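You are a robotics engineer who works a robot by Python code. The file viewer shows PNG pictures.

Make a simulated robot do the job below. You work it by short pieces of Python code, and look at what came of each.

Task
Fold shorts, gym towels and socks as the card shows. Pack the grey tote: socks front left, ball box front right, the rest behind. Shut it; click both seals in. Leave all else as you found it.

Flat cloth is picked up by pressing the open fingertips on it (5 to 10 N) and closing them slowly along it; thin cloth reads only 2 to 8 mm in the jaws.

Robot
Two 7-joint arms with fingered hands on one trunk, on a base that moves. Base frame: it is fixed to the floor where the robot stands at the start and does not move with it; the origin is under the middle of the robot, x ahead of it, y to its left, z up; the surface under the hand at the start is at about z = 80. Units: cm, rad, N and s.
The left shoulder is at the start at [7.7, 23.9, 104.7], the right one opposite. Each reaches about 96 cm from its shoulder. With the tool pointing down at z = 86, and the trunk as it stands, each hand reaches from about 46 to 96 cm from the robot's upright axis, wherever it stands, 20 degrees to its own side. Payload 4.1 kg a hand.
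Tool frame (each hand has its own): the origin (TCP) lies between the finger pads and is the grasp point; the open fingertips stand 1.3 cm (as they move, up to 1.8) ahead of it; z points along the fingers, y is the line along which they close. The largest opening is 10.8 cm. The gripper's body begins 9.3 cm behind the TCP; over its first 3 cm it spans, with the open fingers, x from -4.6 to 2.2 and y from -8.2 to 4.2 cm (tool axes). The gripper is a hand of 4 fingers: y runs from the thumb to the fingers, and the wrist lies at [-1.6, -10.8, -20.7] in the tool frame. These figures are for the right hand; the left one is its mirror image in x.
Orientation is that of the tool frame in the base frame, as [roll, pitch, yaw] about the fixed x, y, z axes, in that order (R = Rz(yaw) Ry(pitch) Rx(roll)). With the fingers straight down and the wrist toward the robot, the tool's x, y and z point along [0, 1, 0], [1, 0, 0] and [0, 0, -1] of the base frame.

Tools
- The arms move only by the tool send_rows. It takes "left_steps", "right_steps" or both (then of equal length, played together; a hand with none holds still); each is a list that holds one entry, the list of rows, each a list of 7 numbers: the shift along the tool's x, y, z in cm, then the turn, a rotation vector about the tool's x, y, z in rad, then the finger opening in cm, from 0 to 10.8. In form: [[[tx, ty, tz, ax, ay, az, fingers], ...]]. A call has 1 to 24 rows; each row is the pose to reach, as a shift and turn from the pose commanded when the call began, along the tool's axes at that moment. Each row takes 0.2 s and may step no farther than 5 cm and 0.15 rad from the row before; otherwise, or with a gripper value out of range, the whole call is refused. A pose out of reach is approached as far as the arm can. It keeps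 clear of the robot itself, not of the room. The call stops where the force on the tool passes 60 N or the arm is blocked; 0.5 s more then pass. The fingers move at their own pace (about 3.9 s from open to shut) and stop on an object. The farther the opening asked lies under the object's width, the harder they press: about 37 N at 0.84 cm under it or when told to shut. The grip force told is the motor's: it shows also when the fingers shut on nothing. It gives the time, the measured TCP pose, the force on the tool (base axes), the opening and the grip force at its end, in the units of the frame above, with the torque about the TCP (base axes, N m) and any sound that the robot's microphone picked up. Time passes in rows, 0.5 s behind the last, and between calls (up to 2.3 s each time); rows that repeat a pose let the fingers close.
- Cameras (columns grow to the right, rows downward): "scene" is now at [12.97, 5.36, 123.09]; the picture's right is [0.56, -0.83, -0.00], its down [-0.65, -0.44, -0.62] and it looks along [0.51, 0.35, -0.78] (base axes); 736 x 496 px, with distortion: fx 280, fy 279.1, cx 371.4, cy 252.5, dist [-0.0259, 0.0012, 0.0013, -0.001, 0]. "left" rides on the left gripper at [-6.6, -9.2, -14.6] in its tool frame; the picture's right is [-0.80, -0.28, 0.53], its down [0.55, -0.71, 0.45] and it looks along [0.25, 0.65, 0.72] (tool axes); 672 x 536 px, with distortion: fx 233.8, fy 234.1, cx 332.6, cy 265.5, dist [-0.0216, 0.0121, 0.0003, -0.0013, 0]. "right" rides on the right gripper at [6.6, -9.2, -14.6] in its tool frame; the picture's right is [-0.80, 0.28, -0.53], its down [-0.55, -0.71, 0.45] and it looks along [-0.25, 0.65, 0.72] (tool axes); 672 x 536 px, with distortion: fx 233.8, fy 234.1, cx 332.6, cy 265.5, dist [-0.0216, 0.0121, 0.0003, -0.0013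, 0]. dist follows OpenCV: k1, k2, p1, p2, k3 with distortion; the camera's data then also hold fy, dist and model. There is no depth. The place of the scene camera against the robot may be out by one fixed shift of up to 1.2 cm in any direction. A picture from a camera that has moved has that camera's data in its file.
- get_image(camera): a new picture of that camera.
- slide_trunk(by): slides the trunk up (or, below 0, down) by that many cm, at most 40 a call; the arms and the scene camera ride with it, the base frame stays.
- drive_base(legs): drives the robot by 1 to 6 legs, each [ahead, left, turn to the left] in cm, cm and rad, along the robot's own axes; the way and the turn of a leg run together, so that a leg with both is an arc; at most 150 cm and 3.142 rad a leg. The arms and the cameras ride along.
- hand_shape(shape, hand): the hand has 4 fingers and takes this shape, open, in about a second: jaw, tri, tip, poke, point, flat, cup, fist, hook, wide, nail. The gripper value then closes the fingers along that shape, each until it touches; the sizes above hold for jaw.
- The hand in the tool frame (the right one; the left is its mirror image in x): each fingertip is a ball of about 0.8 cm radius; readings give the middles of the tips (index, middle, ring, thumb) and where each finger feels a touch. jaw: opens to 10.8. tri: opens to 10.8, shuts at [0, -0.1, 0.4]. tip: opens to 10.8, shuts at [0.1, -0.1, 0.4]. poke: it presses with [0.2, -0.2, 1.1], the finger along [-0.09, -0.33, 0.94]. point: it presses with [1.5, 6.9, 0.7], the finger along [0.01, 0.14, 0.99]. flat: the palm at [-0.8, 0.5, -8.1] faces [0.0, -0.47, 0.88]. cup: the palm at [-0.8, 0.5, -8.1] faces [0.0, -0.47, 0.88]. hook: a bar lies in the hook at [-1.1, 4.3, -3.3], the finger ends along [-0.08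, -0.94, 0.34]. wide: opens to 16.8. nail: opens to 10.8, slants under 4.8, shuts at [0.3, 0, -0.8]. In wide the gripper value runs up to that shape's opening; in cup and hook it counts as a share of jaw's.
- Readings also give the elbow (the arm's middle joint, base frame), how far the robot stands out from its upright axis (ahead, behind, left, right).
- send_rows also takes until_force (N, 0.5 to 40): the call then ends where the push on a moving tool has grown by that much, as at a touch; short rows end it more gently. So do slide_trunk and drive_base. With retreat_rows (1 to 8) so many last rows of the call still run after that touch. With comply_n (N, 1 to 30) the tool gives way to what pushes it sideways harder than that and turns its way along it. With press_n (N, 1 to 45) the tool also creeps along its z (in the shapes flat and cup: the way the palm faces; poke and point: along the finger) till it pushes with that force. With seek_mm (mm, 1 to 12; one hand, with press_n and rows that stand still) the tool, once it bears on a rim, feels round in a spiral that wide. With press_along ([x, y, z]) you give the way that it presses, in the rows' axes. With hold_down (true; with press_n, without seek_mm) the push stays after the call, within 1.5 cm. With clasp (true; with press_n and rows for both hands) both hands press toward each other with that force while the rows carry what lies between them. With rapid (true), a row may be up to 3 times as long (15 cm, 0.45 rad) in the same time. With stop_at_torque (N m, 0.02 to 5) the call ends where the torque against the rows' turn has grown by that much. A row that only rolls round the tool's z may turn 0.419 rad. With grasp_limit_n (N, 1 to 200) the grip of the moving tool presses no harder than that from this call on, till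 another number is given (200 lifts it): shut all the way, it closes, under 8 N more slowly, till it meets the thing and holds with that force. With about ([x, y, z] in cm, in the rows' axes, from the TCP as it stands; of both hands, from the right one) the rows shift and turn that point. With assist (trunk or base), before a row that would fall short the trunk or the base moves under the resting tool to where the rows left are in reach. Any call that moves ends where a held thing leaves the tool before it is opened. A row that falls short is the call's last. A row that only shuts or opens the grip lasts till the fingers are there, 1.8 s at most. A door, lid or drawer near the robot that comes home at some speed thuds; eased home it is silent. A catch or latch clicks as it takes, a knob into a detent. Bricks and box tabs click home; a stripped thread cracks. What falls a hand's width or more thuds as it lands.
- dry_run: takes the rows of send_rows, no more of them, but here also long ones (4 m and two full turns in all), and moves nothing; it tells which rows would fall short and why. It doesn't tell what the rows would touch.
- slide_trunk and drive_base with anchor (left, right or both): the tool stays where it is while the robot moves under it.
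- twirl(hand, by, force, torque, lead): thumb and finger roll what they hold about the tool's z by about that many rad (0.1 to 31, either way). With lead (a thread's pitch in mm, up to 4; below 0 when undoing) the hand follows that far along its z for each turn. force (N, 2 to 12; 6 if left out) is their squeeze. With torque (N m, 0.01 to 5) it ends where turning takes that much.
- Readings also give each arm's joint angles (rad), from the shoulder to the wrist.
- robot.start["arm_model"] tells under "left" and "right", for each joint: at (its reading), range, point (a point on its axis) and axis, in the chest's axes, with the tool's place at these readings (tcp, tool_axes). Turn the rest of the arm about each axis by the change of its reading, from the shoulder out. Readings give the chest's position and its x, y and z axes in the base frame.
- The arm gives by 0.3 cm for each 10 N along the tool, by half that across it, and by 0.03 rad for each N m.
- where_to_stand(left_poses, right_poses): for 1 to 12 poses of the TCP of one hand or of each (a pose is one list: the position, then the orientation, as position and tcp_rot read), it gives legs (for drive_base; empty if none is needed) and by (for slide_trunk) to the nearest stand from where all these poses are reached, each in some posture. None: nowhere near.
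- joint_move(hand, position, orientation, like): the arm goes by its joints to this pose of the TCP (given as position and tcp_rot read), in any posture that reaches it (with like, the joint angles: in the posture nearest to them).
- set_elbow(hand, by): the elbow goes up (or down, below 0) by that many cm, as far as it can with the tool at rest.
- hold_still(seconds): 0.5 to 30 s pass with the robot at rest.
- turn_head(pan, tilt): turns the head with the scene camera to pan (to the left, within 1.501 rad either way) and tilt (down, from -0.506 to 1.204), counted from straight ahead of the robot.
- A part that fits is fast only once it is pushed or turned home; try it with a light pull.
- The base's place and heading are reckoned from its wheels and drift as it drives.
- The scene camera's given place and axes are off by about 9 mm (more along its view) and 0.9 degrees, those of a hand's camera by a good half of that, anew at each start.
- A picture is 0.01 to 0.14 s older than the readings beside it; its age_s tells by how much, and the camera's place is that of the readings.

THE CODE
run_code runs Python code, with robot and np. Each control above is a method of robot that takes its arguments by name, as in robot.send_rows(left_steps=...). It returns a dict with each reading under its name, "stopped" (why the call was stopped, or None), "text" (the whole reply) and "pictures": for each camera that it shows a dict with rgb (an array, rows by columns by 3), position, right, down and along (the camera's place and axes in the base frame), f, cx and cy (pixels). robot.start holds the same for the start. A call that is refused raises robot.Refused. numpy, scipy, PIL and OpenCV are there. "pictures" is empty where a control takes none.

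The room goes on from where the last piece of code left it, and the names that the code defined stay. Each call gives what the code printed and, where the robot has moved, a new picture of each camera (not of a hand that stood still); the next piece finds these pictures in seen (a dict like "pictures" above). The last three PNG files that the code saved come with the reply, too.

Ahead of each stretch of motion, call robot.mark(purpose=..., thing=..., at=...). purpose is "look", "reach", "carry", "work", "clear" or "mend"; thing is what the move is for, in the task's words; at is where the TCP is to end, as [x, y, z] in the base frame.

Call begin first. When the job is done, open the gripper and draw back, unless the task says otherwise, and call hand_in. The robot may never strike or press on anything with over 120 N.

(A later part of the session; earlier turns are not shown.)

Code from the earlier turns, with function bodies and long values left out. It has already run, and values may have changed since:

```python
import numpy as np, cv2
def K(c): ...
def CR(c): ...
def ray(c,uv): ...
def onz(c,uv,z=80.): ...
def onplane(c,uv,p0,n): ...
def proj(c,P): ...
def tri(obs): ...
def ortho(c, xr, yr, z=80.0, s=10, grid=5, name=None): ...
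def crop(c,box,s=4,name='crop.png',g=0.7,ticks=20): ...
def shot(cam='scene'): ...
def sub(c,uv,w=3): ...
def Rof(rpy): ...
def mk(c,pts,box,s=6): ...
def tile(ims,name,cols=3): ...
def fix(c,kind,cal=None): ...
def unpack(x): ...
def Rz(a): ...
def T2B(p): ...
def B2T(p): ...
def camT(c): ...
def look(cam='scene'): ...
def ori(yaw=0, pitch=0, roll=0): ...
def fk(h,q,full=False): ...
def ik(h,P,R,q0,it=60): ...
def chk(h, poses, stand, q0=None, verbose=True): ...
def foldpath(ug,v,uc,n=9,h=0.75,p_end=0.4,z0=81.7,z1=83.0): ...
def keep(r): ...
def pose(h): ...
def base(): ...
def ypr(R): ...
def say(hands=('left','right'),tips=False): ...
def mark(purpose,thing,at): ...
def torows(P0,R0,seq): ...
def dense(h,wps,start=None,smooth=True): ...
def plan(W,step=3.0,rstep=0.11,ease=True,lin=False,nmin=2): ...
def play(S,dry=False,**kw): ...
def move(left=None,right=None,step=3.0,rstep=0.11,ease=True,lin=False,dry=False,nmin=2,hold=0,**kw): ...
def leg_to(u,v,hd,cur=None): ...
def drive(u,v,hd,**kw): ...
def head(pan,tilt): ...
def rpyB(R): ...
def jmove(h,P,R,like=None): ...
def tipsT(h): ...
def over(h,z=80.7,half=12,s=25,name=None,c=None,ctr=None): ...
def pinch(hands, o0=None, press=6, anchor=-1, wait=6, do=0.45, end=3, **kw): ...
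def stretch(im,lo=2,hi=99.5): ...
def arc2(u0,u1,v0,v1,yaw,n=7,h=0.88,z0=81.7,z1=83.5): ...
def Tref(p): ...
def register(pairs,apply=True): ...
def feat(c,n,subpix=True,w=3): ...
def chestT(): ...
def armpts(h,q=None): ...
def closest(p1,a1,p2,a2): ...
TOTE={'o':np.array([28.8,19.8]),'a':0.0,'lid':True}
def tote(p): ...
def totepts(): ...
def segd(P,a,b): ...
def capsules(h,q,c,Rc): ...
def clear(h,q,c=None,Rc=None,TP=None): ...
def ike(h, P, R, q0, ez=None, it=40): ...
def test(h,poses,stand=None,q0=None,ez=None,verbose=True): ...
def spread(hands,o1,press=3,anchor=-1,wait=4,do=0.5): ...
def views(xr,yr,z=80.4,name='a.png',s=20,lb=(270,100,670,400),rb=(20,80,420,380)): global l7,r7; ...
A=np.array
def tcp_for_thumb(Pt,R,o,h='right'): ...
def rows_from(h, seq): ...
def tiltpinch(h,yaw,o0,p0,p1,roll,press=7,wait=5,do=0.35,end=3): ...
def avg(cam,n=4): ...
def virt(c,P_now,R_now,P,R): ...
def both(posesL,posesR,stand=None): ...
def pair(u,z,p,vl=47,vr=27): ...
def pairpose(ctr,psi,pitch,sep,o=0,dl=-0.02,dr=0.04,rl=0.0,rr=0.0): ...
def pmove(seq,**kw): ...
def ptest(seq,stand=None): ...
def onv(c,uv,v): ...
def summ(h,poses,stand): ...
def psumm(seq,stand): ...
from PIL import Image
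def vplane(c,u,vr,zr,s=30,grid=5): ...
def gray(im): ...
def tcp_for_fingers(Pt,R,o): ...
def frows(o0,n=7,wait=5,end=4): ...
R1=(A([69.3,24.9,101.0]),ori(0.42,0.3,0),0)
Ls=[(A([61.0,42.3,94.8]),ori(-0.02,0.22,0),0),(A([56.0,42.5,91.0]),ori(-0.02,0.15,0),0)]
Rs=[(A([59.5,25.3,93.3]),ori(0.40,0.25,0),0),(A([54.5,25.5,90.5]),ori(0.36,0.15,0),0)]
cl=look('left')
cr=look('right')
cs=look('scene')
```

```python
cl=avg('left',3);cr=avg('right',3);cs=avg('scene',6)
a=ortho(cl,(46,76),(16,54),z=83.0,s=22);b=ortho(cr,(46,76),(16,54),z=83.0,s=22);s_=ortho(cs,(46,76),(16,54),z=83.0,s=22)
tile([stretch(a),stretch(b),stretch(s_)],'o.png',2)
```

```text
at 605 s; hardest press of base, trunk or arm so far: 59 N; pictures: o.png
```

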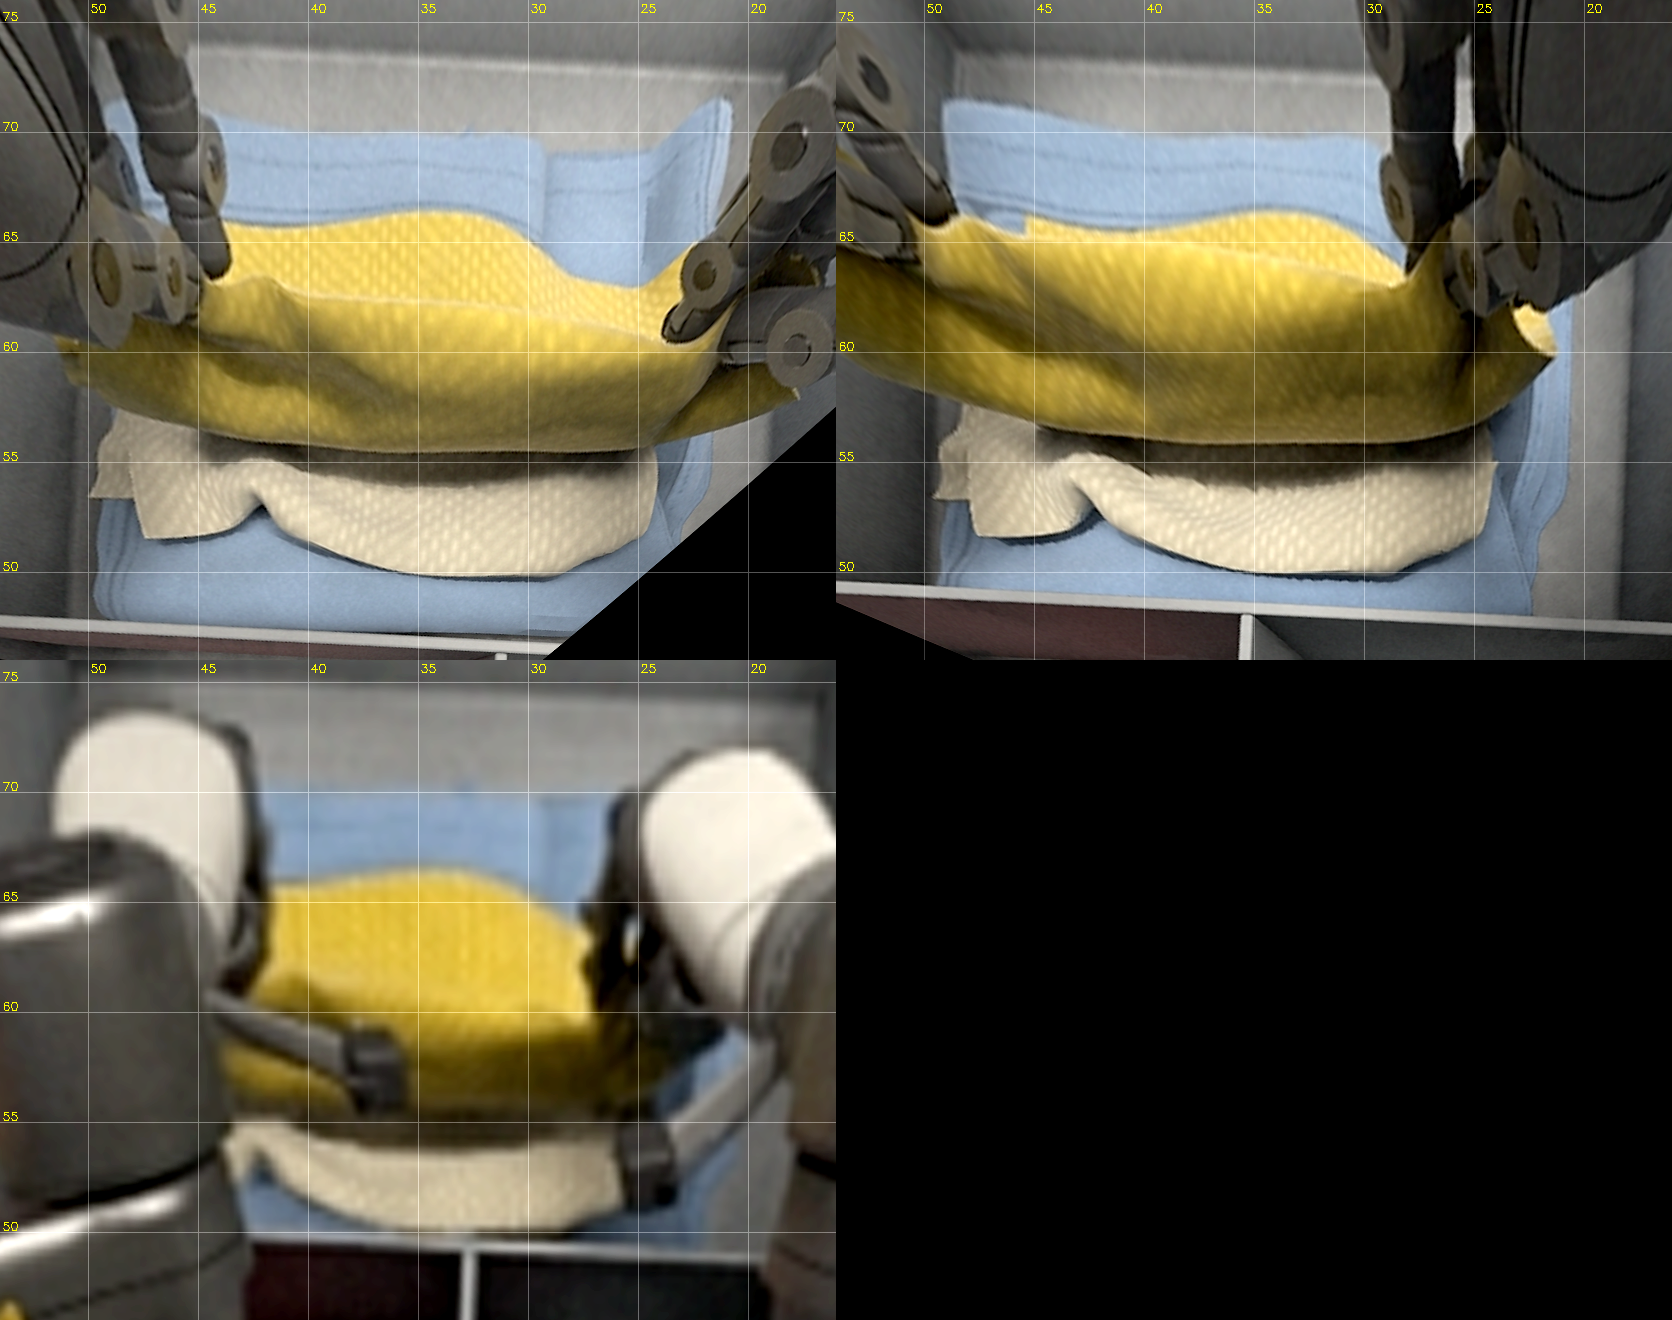

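```python
Ls=[(A([58.3,42.2,89.4]),ori(-0.03,0.08,0),0),(A([61.6,41.9,88.5]),ori(-0.04,-0.02,0),0),(A([63.9,41.7,86.8]),ori(-0.05,-0.1,0),0),(A([65.0,41.6,85.4]),ori(-0.05,-0.15,0),0)]
Rs=[(A([56.9,25.2,88.3]),ori(0.3,0.08,0),0),(A([60.0,25.0,87.7]),ori(0.22,-0.02,0),0),(A([62.2,24.9,86.6]),ori(0.15,-0.1,0),0),(A([63.3,24.8,85.6]),ori(0.1,-0.15,0),0)]
test('right',[x[:2] for x in Rs]);test('left',[x[:2] for x in Ls])
mark('work','yellow gym towel',[64.1,33.2,85.5])
res=move(left=Ls,right=Rs,step=0.9,rstep=0.05)
say()
cl=avg('left',3);cr=avg('right',3)
a=ortho(cl,(46,76),(16,54),z=83.5,s=22);b=ortho(cr,(46,76),(16,54),z=83.5,s=22)
tile([stretch(a),stretch(b)],'o.png',2)
tile([stretch(crop(cl,(280,120,672,470),s=2.4)),stretch(crop(cr,(0,100,400,470),s=2.4))],'h.png',2)
```

```text
right [56.9 25.2 88.3] err 0.0 margin 0.92 j3 elbow [ 24.  -6. 114.] clear palm 3.2 fore 5.4
right [60.  25.  87.7] err 0.0 margin 0.90 j1 elbow [ 28.  -3. 116.] clear palm 3.4 fore 7.0
right [62.2 24.9 86.6] err 0.0 margin 0.84 j1 elbow [ 30.  -0. 117.] clear palm 3.4 fore 7.6
right [63.3 24.8 85.6] err 0.0 margin 0.79 j1 elbow [ 31.   1. 117.] clear palm 3.3 fore 7.7
left [58.3 42.2 89.4] err 0.0 margin 0.87 j1 elbow [ 25.  71. 113.] clear palm 5.0 fore 7.3
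left [61.6 41.9 88.5] err 0.0 margin 0.83 j1 elbow [ 28.  68. 115.] clear palm 5.0 fore 8.6
left [63.9 41.7 86.8] err 0.0 margin 0.78 j1 elbow [ 31.  66. 116.] clear palm 5.0 fore 8.9
left [65.  41.6 85.4] err 0.0 margin 0.74 j1 elbow [ 32.  64. 117.] clear palm 5.1 fore 8.9
t 609.0 stopped None base [ -4.85  34.5   -0.02 142.07]
  left [64.98 41.6  85.32] ypr [-0.05 -0.15  0.  ] open 0.13 grip 37.1 F [-2.  -2.  -0.5] q [ 0.75  0.34 -1.12  1.16  0.4  -1.    1.07] elb [ 31.  64. 116.]
  right [63.27 24.79 85.56] ypr [ 0.1  -0.16 -0.  ] open 0.0 grip 36.9 F [1.4 0.3 0.4] q [ 0.76  0.4  -1.19  1.25  0.44 -0.98  1.06] elb [ 31.   1. 117.]
  >> left joints allow a turn about the tool's z of: [1.222, -0.349]
  >> right joints allow a turn about the tool's z of: [0.524, -1.222]
  >> hardest press of base, trunk or arm so far: 59 N
  >> stops so far: 2
at 609 s; hardest press of base, trunk or arm so far: 59 N; pictures: scene, right, left, o.png, crop.png, h.png
```

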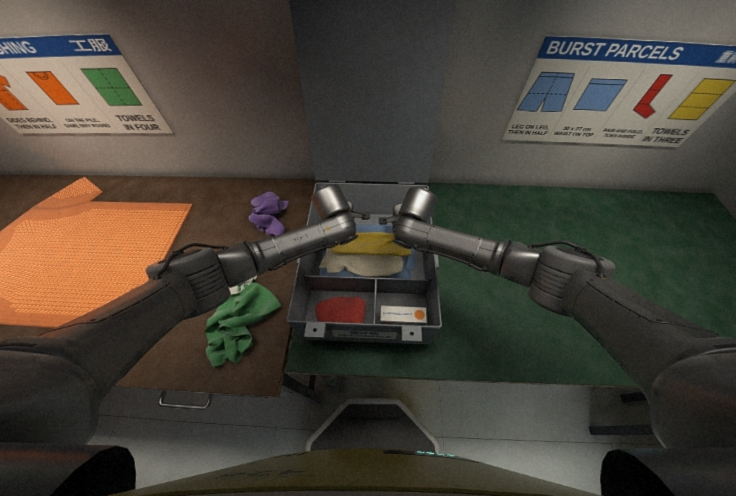

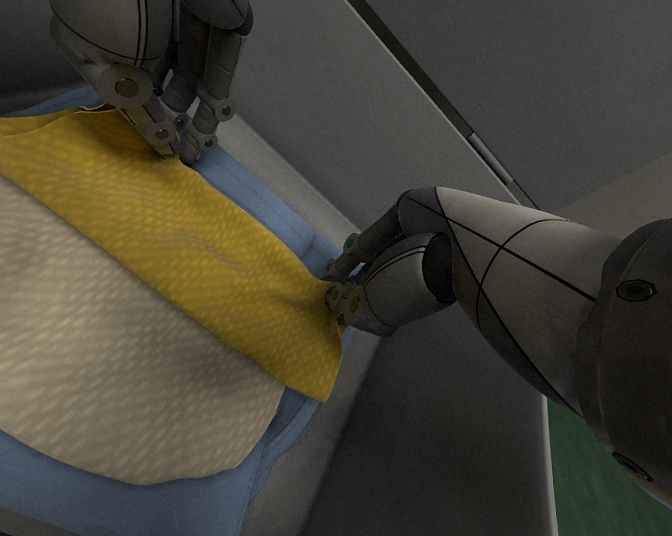

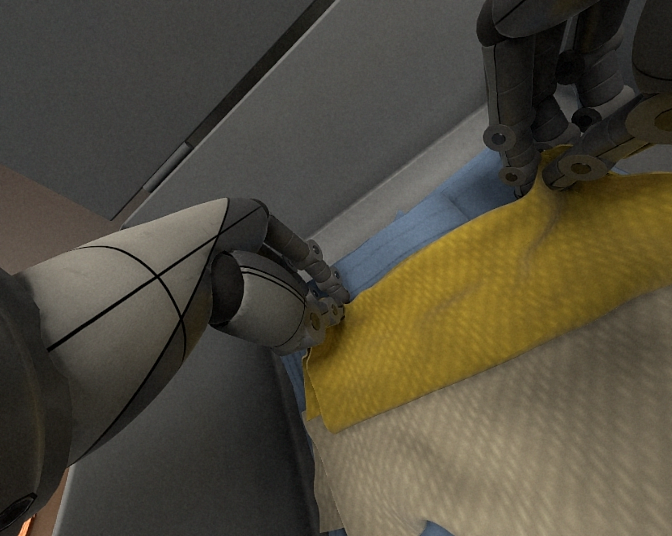

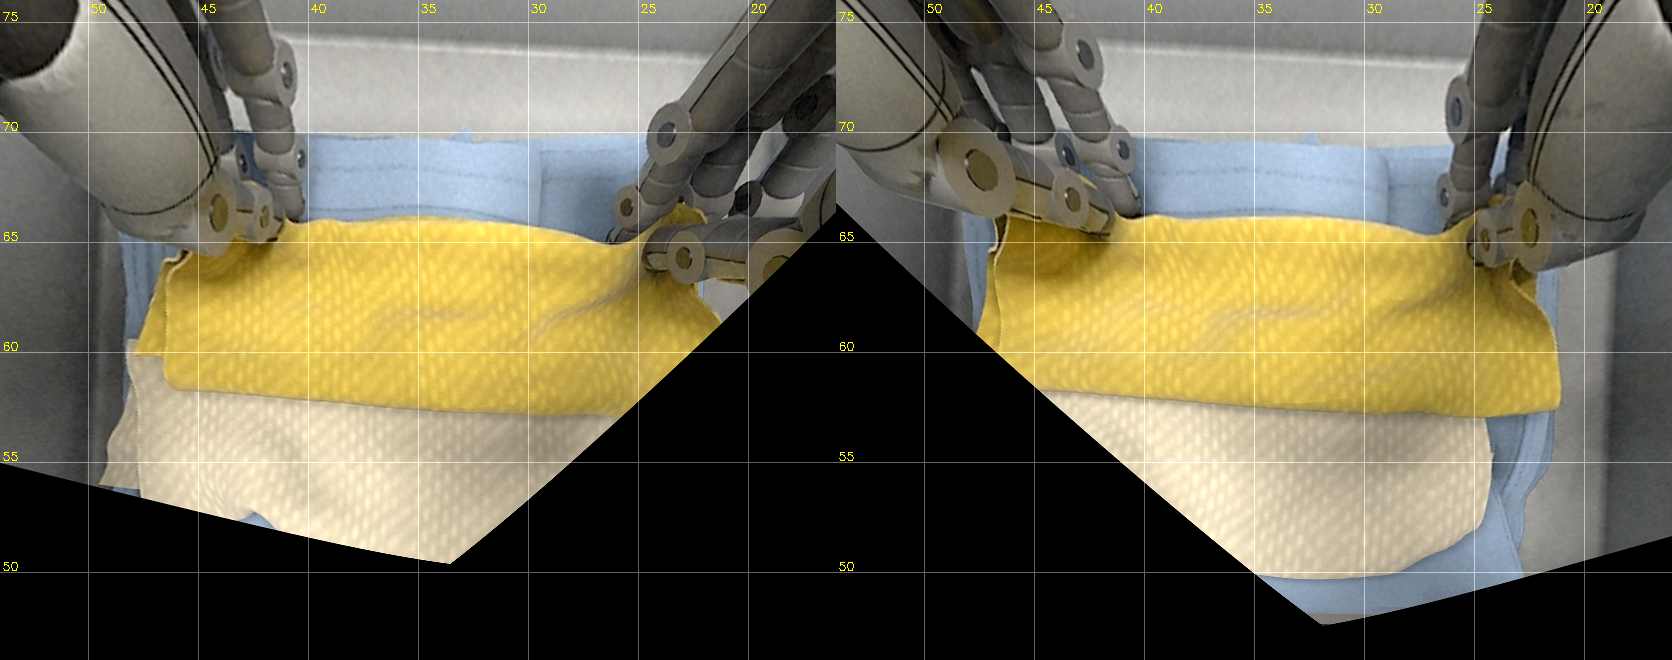

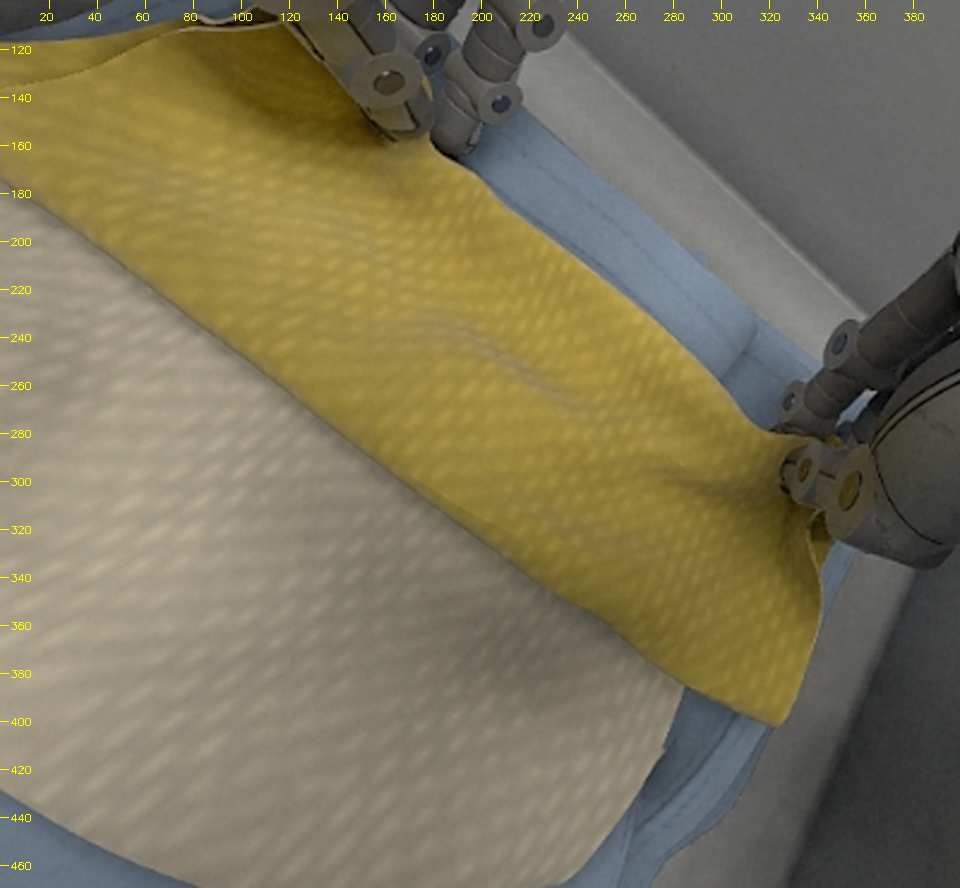

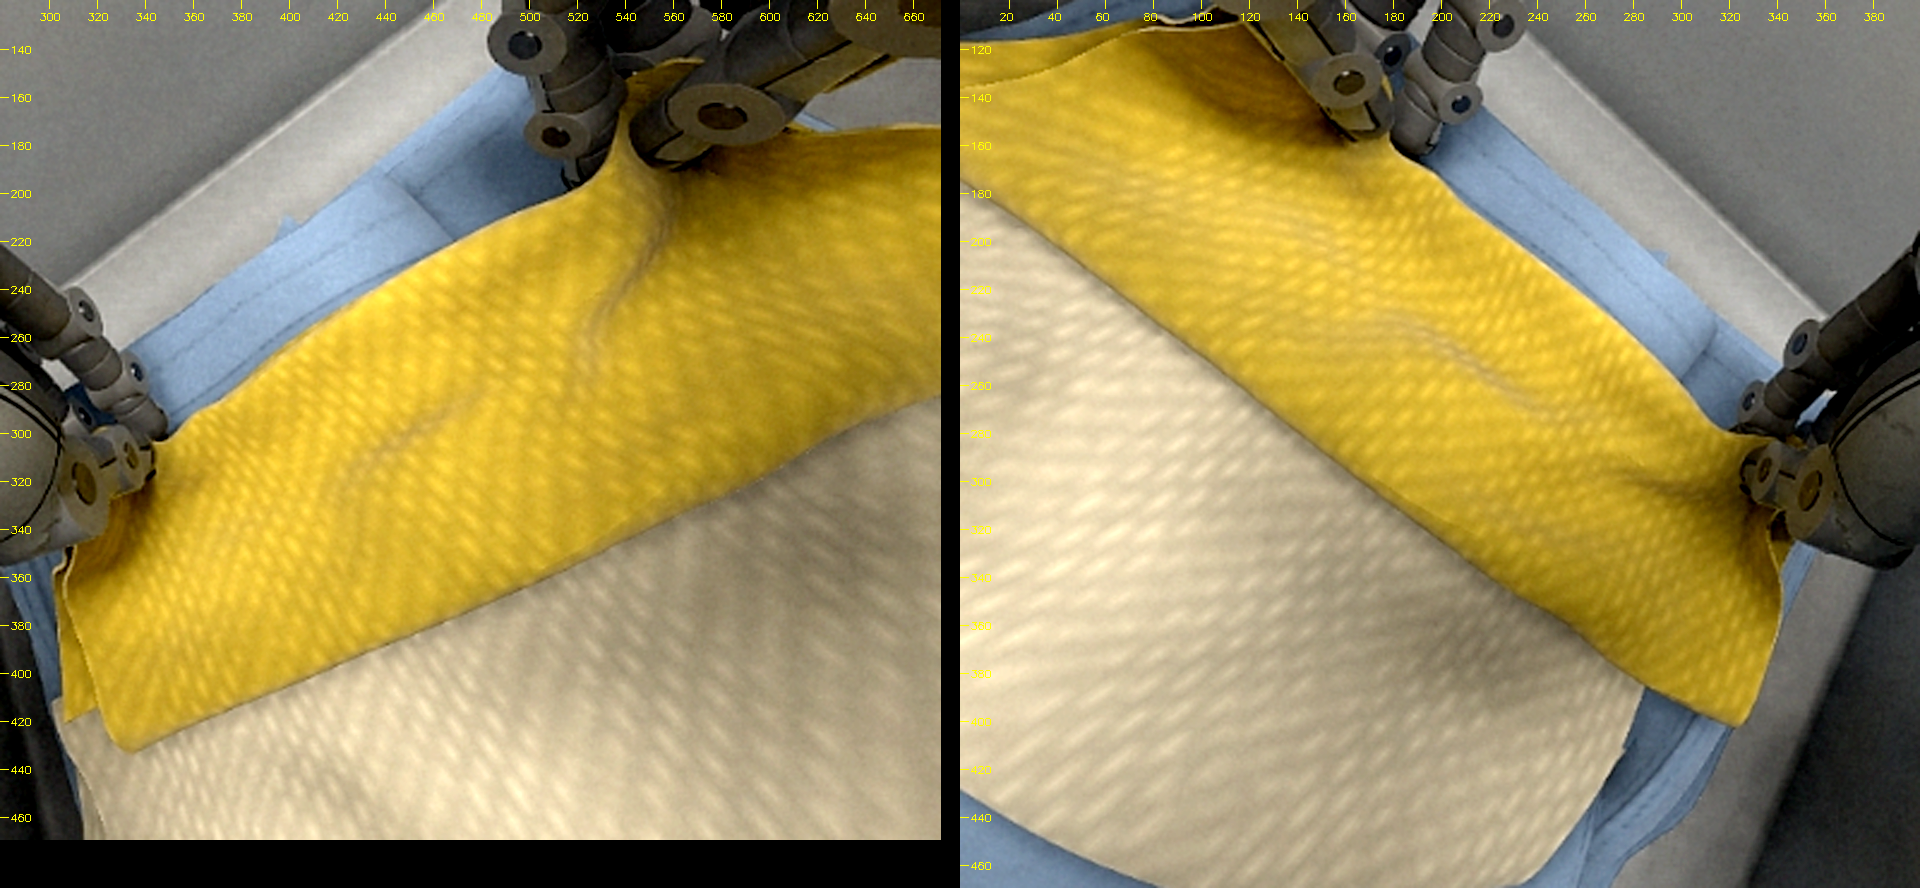

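```python
mark('clear','yellow gym towel',[60,33,101])
Ls=[(A([65.6,41.6,85.2]),ori(-0.05,-0.15,0),1.4),(A([66.2,41.6,85.4]),ori(-0.05,-0.15,0),2.6)]
Rs=[(A([63.9,24.8,85.4]),ori(0.1,-0.15,0),1.4),(A([64.6,24.8,85.6]),ori(0.1,-0.15,0),2.8)]
res=move(left=Ls,right=Rs,step=0.6,nmin=3,hold=2)
res=move(left=[(A([66.3,41.7,89]),ori(-0.05,-0.12,0),3.0),(A([61,42.3,101]),ori(-0.05,0,0),3.0)],right=[(A([64.8,24.8,89]),ori(0.1,-0.12,0),3.0),(A([60,25,101]),ori(0.03,0,0),3.0)],step=2.2)
say()
cl=avg('left',6);cr=avg('right',6)
a=ortho(cl,(44,76),(16,54),z=83.5,s=28);b=ortho(cr,(44,76),(16,54),z=83.5,s=28)
tile([stretch(a),stretch(b)],'o.png',1)
```

```text
t 613.3 stopped None base [ -4.85  34.5   -0.02 142.12]
  left [ 61.02  42.26 101.12] ypr [-0.04 -0.   -0.  ] open 2.86 grip 0.1 F [-0.9 -2.5 -0.9] q [ 0.73  0.55 -1.05  1.78  0.3  -1.36  1.21] elb [ 31.  72. 119.]
  right [ 59.99  25.   101.03] ypr [0.03 0.   0.  ] open 2.94 grip 0.1 F [ 0.7  0.6 -0.9] q [ 0.74  0.57 -1.09  1.81  0.31 -1.35  1.24] elb [ 30.  -5. 119.]
  >> left joints allow a turn about the tool's z of: [3.84, -0.524]
  >> right joints allow a turn about the tool's z of: [0.524, -3.84]
  >> hardest press of base, trunk or arm so far: 59 N
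  >> stops so far: 2
at 613 s; hardest press of base, trunk or arm so far: 59 N; pictures: scene, right, left, o.png
```

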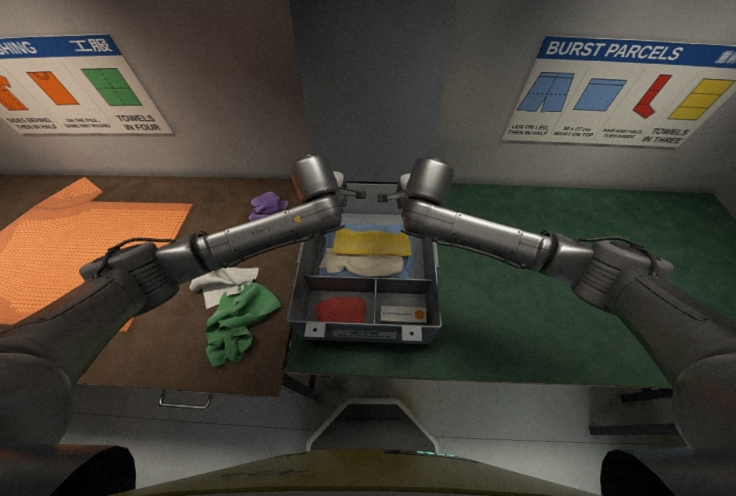

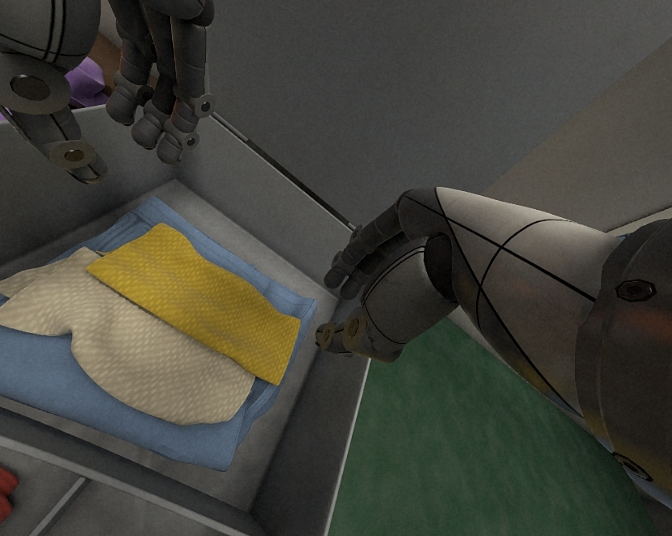

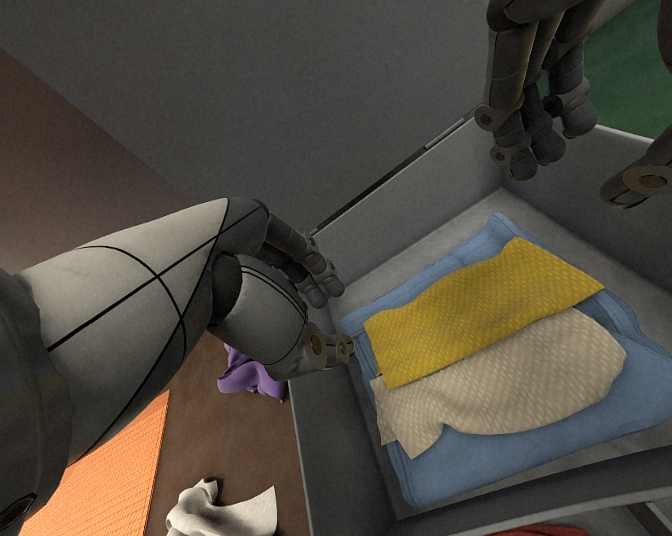

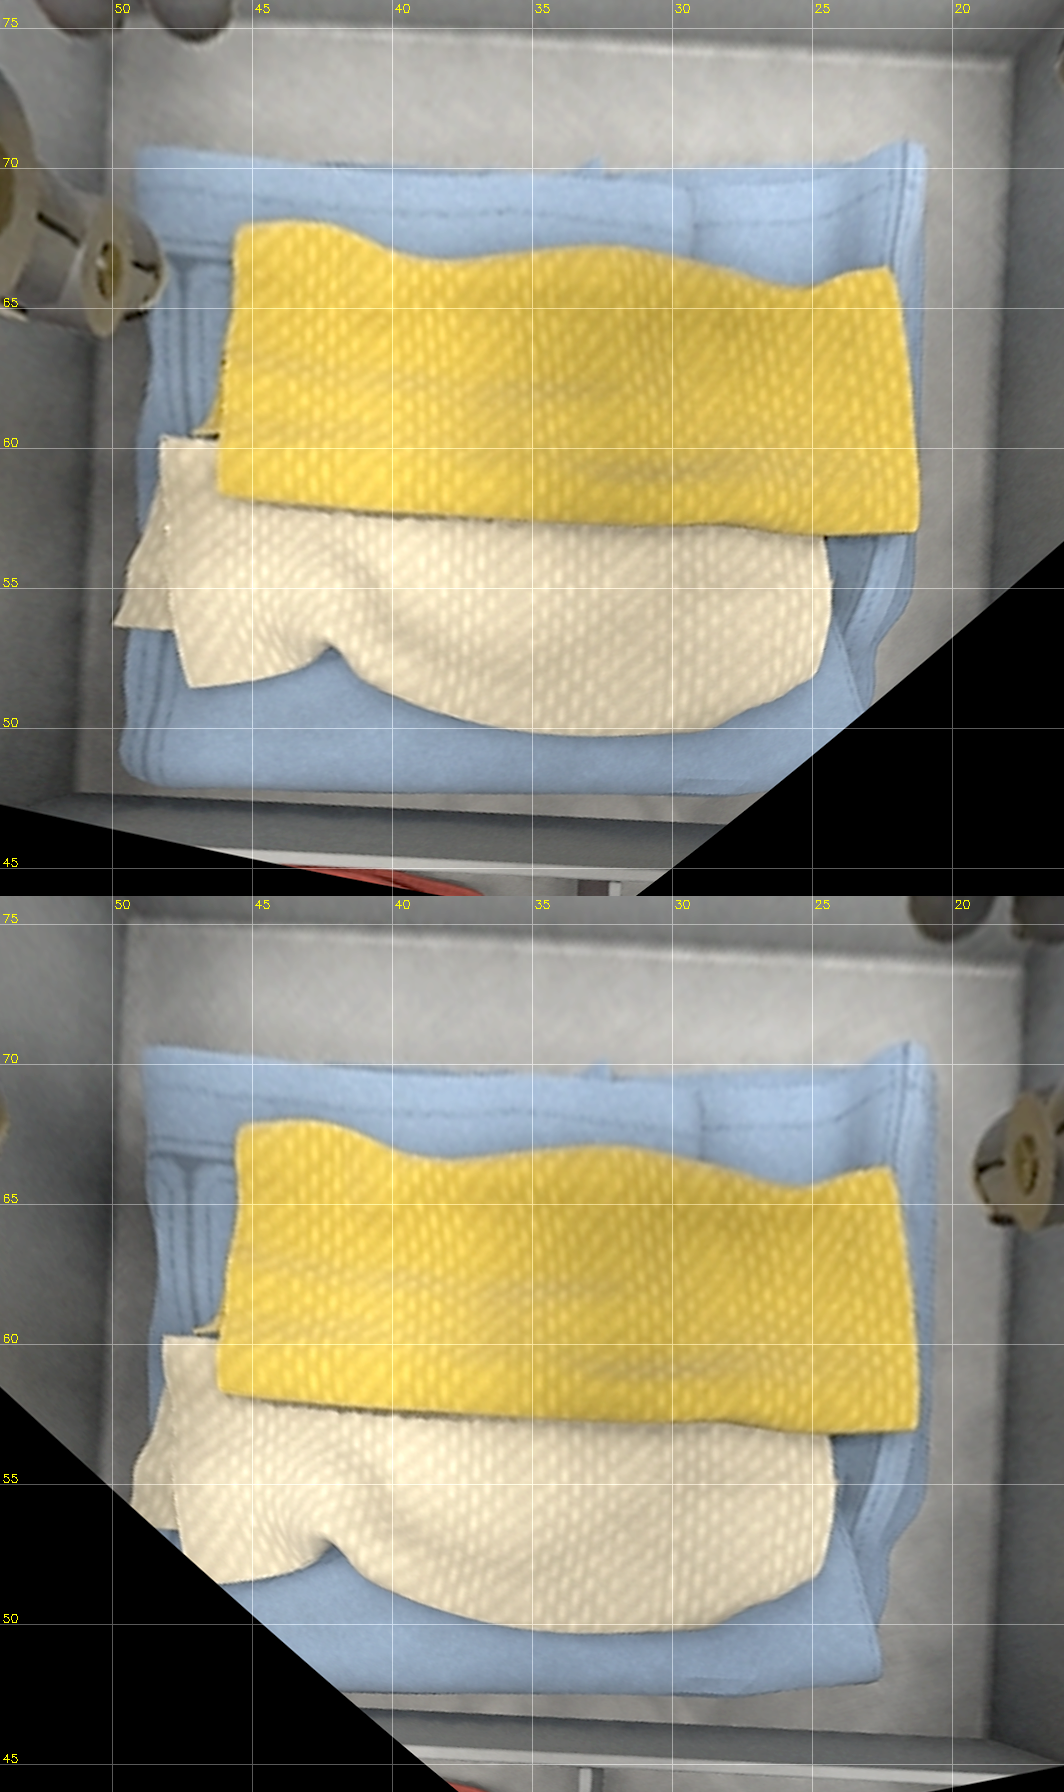

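```python
mark('look','grey tote lid',[61,42,101])
res=head(0.0,0.45)
cs=avg('scene',8);print(cs['position'] if 'position' in cs else cs.keys())
g=lambda im,p=0.55:np.clip((im/255.)**p*300,0,255).astype(np.uint8)
Image.fromarray(g(cs['rgb'])).resize((1472,992),Image.BICUBIC).save('s.png')
```

```text
[ 13.88  33.52 164.28]
at 615 s; hardest press of base, trunk or arm so far: 59 N; pictures: scene, s.png
```

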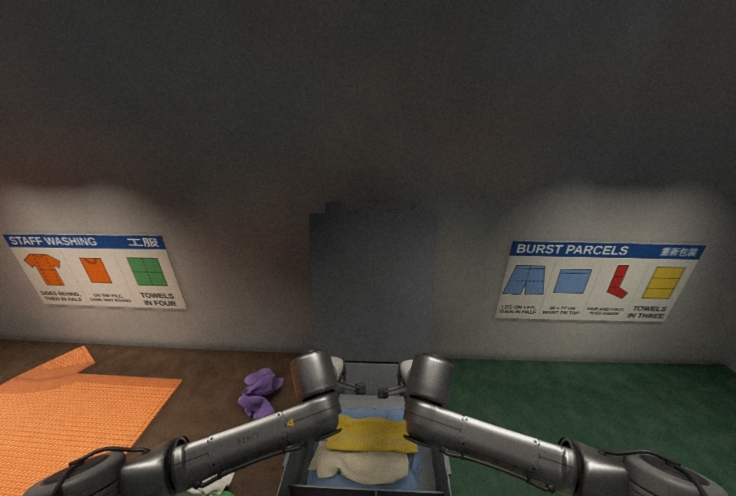

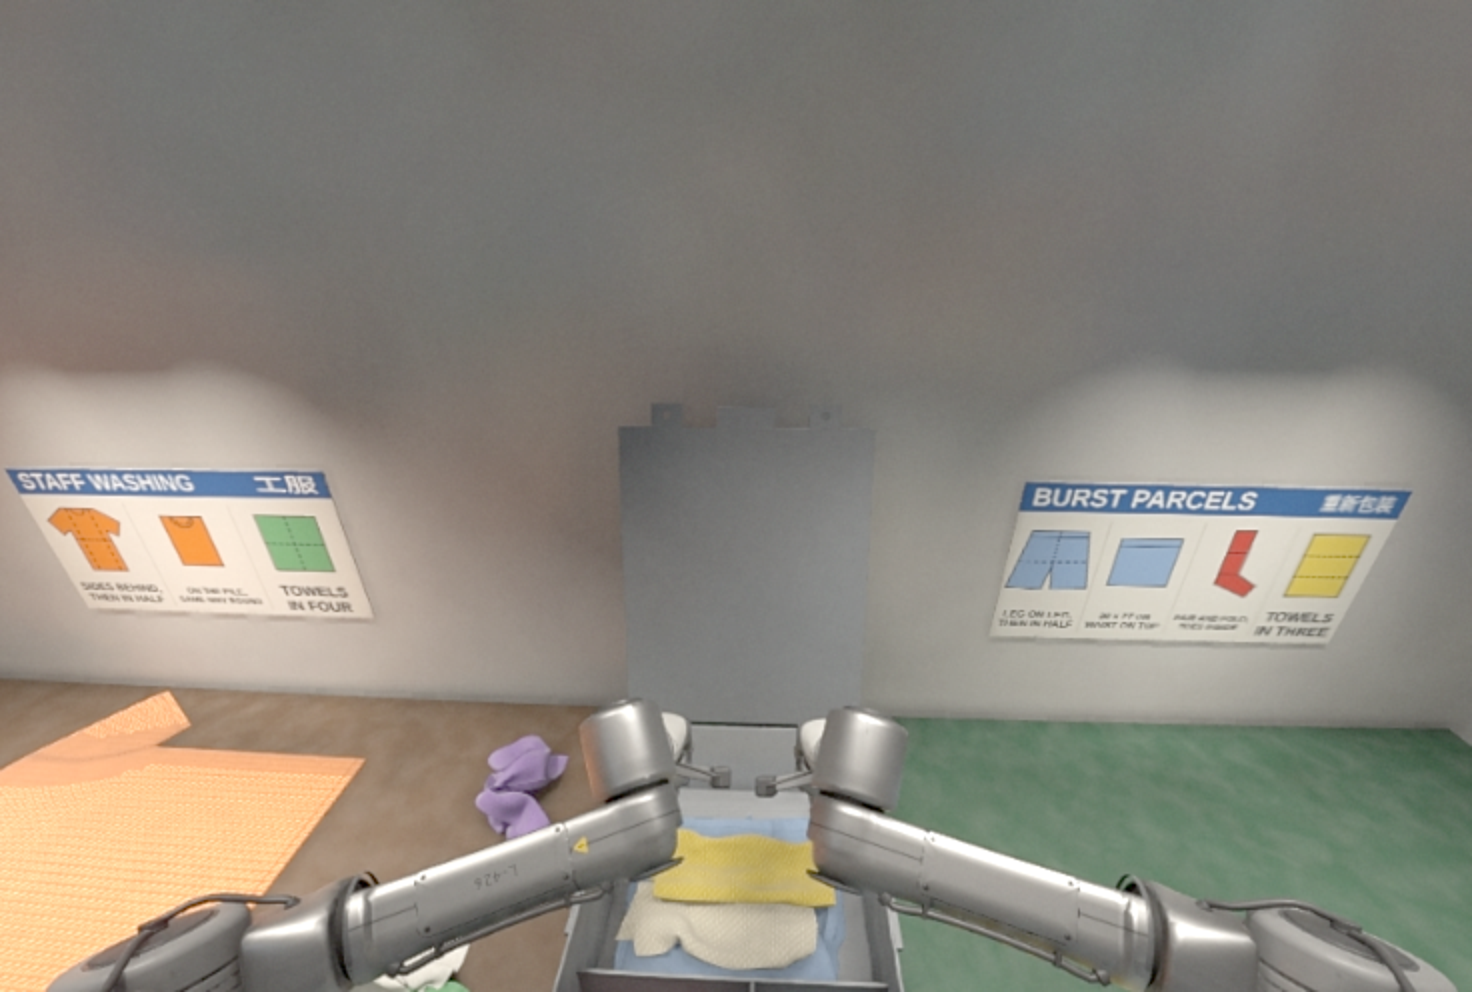

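```python
cs=avg('scene',16)
im=crop(cs,(300,190,450,230),s=11)
x=im.astype(float);lo,hi=np.percentile(x[30:,40:],1),np.percentile(x[30:,40:],97)
tile([np.clip((x-lo)/(hi-lo)*255,0,255).astype(np.uint8)],'o.png',1)
# lid plane: hinge line and candidate angles
def tote(p,q): a=TOTE['a'];return TOTE['o']+p*A([np.cos(a),np.sin(a)])+q*A([-np.sin(a),np.cos(a)])
for th in (95,100,105,110):
    out=[]
    for q in (0,35.5):
        for rr in (45.5,):
            p=45.8-rr*np.cos(np.radians(th));P=np.r_[tote(p,q),95.3+rr*np.sin(np.radians(th))]
            out.append((np.round(P,1),np.round(proj(cs,P[None])[0],1)))
    print(th,out)
```

```text
95 [(array([ 80.3,  15.7, 140.6]), array([441.8, 221. ])), (array([ 81.9,  51.1, 140.6]), array([301.8, 219.7]))]
100 [(array([ 84.2,  15.5, 140.1]), array([438.8, 217.9])), (array([ 85.8,  50.9, 140.1]), array([305.9, 216.7]))]
105 [(array([ 88.1,  15.3, 139.2]), array([436.1, 216.3])), (array([ 89.7,  50.8, 139.2]), array([309.7, 215.2]))]
110 [(array([ 91.9,  15.1, 138.1]), array([433.5, 216. ])), (array([ 93.5,  50.6, 138.1]), array([313.1, 215. ]))]
at 615 s; hardest press of base, trunk or arm so far: 59 N; pictures: crop.png, o.png
```

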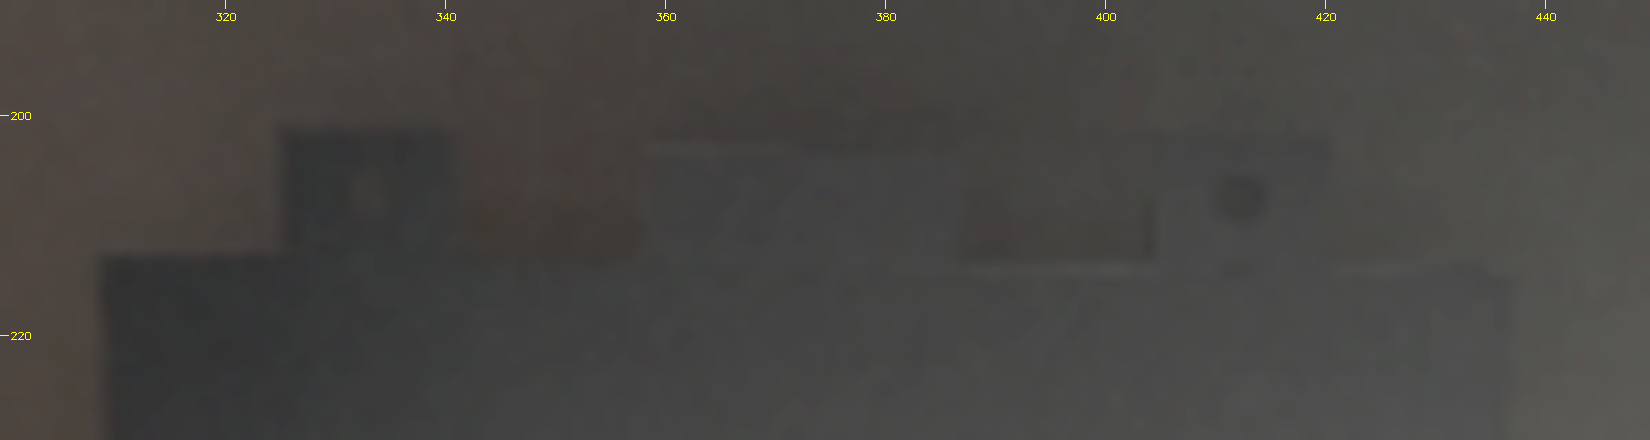

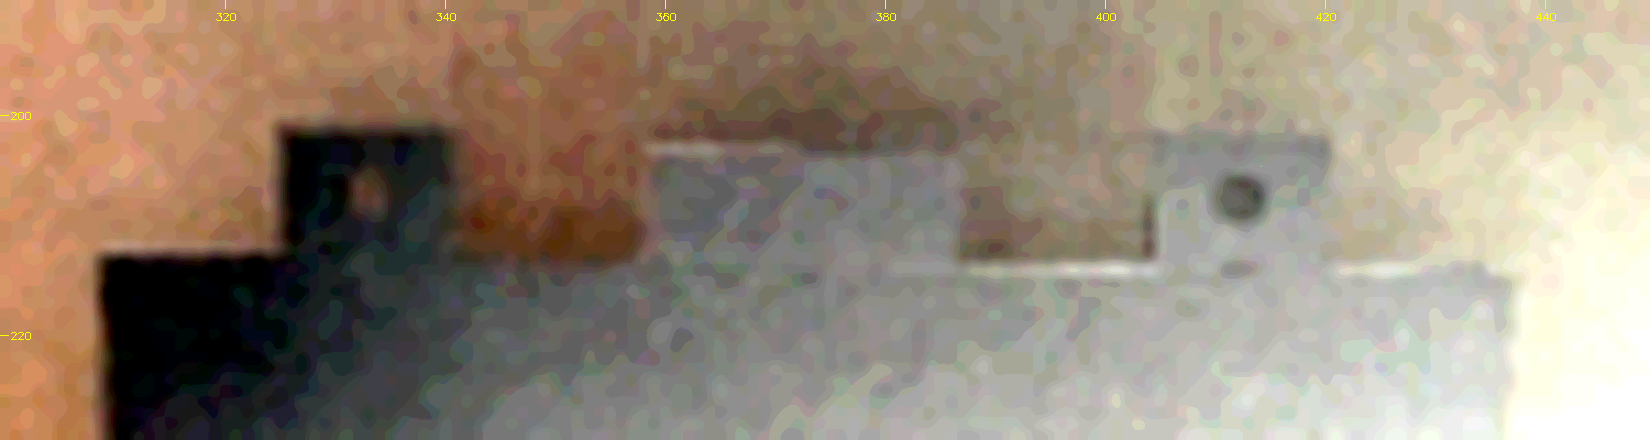

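```python
HP,HZ=46.2,95.2
def lidpt(th,r,q=17.75,n=0.0):
    th=np.radians(th);p=HP-r*np.cos(th)+n*np.sin(th)
    return np.r_[tote(p,q),HZ+r*np.sin(th)+n*np.cos(th)]
def lidpose(th,r,pitch,q=18.2,n=0.0,yaw=None,roll=0.0):
    return (lidpt(th,r,q,n),ori(TOTE['a'] if yaw is None else yaw,pitch,roll))
TOTE['lid']=False
for stand in [(-4.85,34.5,0,142),(0,34.5,0,142),(0,42,0,142)]:
    print(stand);test('right',[(A([70,28,125]),ori(0,0.5,0)),lidpose(100,50,0.6),lidpose(104,50,0.6),lidpose(104,46.8,0.6)],stand=stand)
arc=[(76,0.6),(65,0.65),(55,0.72),(45,0.8),(35,0.9),(25,1.0),(15,1.08),(7,1.12),(0,1.15)]
for stand in [(-26,34.5,0,142),(-26,42,0,142),(-30,42,0,135)]:
    print(stand);test('right',[lidpose(t,46.9,p) for t,p in arc],stand=stand)
TOTE['lid']=True
```

```text
(-4.85, 34.5, 0, 142)
Traceback (most recent call last):
  File "code221", line 10, in <module>
    print(stand);test('right',[(A([70,28,125]),ori(0,0.5,0)),lidpose(100,50,0.6),lidpose(104,50,0.6),lidpose(104,46.8,0.6)],stand=stand)
                 ~~~~^^^^^^^^^^^^^^^^^^^^^^^^^^^^^^^^^^^^^^^^^^^^^^^^^^^^^^^^^^^^^^^^^^^^^^^^^^^^^^^^^^^^^^^^^^^^^^^^^^^^^^^^^^^^^^^^^^^
TypeError: tote() missing 1 required positional argument: 'q'
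at 615 s; hardest press of base, trunk or arm so far: 59 N; pictures: none, as the robot has not moved
```

```python
import linecache,re
tp=tote
def lidpt(th,r,q=17.75,n=0.0):
    th=np.radians(th);p=HP-r*np.cos(th)+n*np.sin(th)
    return np.r_[tp(p,q),HZ+r*np.sin(th)+n*np.cos(th)]
found=[k for k,v in linecache.cache.items() if k.startswith('code') and len(v)>2 and any('def tote(' in l for l in v[2])]
print(found)
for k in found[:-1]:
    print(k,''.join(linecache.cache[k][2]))
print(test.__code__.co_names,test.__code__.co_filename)
```

```text
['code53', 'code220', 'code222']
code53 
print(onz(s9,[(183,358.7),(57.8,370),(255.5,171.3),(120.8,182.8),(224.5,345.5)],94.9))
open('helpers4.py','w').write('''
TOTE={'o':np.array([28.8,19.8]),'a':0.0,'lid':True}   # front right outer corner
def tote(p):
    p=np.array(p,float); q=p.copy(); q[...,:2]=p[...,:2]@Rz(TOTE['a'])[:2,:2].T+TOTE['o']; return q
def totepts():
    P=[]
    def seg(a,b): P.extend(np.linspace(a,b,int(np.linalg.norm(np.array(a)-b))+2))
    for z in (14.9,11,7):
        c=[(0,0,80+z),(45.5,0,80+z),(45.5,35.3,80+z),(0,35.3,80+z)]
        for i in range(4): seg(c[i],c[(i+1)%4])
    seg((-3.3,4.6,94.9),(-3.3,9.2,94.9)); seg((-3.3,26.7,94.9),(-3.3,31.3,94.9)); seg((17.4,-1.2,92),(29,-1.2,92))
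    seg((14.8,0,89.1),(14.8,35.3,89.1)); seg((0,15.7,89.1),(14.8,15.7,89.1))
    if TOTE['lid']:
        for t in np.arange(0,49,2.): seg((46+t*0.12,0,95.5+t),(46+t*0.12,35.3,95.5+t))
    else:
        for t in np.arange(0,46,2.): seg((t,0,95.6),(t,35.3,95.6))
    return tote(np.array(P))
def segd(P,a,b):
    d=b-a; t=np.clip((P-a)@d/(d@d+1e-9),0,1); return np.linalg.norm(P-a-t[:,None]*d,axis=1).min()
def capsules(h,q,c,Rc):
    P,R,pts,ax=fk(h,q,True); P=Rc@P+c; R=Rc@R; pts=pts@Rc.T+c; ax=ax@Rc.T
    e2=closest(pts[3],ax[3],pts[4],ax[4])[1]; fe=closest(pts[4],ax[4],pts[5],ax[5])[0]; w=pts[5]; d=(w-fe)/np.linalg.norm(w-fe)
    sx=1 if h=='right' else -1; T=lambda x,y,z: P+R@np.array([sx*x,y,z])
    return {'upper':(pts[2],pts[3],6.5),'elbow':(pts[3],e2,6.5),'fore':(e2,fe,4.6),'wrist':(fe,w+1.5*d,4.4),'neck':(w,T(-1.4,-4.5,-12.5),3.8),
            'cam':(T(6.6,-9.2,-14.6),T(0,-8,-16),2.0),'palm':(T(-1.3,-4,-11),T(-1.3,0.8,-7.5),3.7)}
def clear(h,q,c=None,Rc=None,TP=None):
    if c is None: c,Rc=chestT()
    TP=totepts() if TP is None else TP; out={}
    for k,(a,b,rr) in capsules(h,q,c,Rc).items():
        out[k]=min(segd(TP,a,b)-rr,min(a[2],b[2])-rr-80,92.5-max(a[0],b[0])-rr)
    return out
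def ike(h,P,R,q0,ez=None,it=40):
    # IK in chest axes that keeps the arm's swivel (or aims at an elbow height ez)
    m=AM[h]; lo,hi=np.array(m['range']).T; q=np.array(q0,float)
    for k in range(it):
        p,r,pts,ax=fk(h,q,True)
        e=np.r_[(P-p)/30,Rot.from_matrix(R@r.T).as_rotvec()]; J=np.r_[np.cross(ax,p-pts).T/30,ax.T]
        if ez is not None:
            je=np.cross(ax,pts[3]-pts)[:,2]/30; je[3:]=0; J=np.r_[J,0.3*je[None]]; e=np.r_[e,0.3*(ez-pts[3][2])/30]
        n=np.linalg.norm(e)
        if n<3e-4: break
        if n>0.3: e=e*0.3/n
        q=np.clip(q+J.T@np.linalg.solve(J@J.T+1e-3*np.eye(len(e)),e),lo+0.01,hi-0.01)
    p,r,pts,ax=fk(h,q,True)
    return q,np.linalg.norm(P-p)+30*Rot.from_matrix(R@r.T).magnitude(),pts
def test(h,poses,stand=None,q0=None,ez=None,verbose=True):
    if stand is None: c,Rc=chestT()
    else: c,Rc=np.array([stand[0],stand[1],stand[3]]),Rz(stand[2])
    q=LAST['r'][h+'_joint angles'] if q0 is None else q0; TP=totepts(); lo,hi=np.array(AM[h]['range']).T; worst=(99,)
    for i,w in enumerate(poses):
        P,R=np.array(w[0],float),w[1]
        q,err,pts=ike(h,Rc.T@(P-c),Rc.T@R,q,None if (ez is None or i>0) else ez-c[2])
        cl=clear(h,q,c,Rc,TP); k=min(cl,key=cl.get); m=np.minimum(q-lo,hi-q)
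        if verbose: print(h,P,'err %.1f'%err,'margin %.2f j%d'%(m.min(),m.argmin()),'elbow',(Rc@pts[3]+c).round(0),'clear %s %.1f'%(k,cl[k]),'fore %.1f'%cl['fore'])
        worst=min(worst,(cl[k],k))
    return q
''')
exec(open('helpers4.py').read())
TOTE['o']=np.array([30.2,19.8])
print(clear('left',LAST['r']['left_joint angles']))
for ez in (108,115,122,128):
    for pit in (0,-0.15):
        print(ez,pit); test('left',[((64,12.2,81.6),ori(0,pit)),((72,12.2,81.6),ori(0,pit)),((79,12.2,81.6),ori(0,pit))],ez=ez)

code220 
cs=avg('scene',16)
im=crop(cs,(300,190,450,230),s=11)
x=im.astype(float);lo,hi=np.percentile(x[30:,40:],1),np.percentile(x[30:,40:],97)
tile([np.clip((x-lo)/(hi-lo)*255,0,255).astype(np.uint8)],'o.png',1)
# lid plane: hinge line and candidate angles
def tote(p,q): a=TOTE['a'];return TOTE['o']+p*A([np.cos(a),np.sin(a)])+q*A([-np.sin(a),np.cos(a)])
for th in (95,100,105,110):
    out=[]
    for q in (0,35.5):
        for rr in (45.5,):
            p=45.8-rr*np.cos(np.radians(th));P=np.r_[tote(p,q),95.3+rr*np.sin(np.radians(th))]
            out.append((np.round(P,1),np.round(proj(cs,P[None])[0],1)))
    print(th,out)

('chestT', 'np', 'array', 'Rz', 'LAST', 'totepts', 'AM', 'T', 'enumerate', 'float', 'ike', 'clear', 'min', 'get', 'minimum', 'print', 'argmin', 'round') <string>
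at 615 s; hardest press of base, trunk or arm so far: 59 N; pictures: none, as the robot has not moved
```

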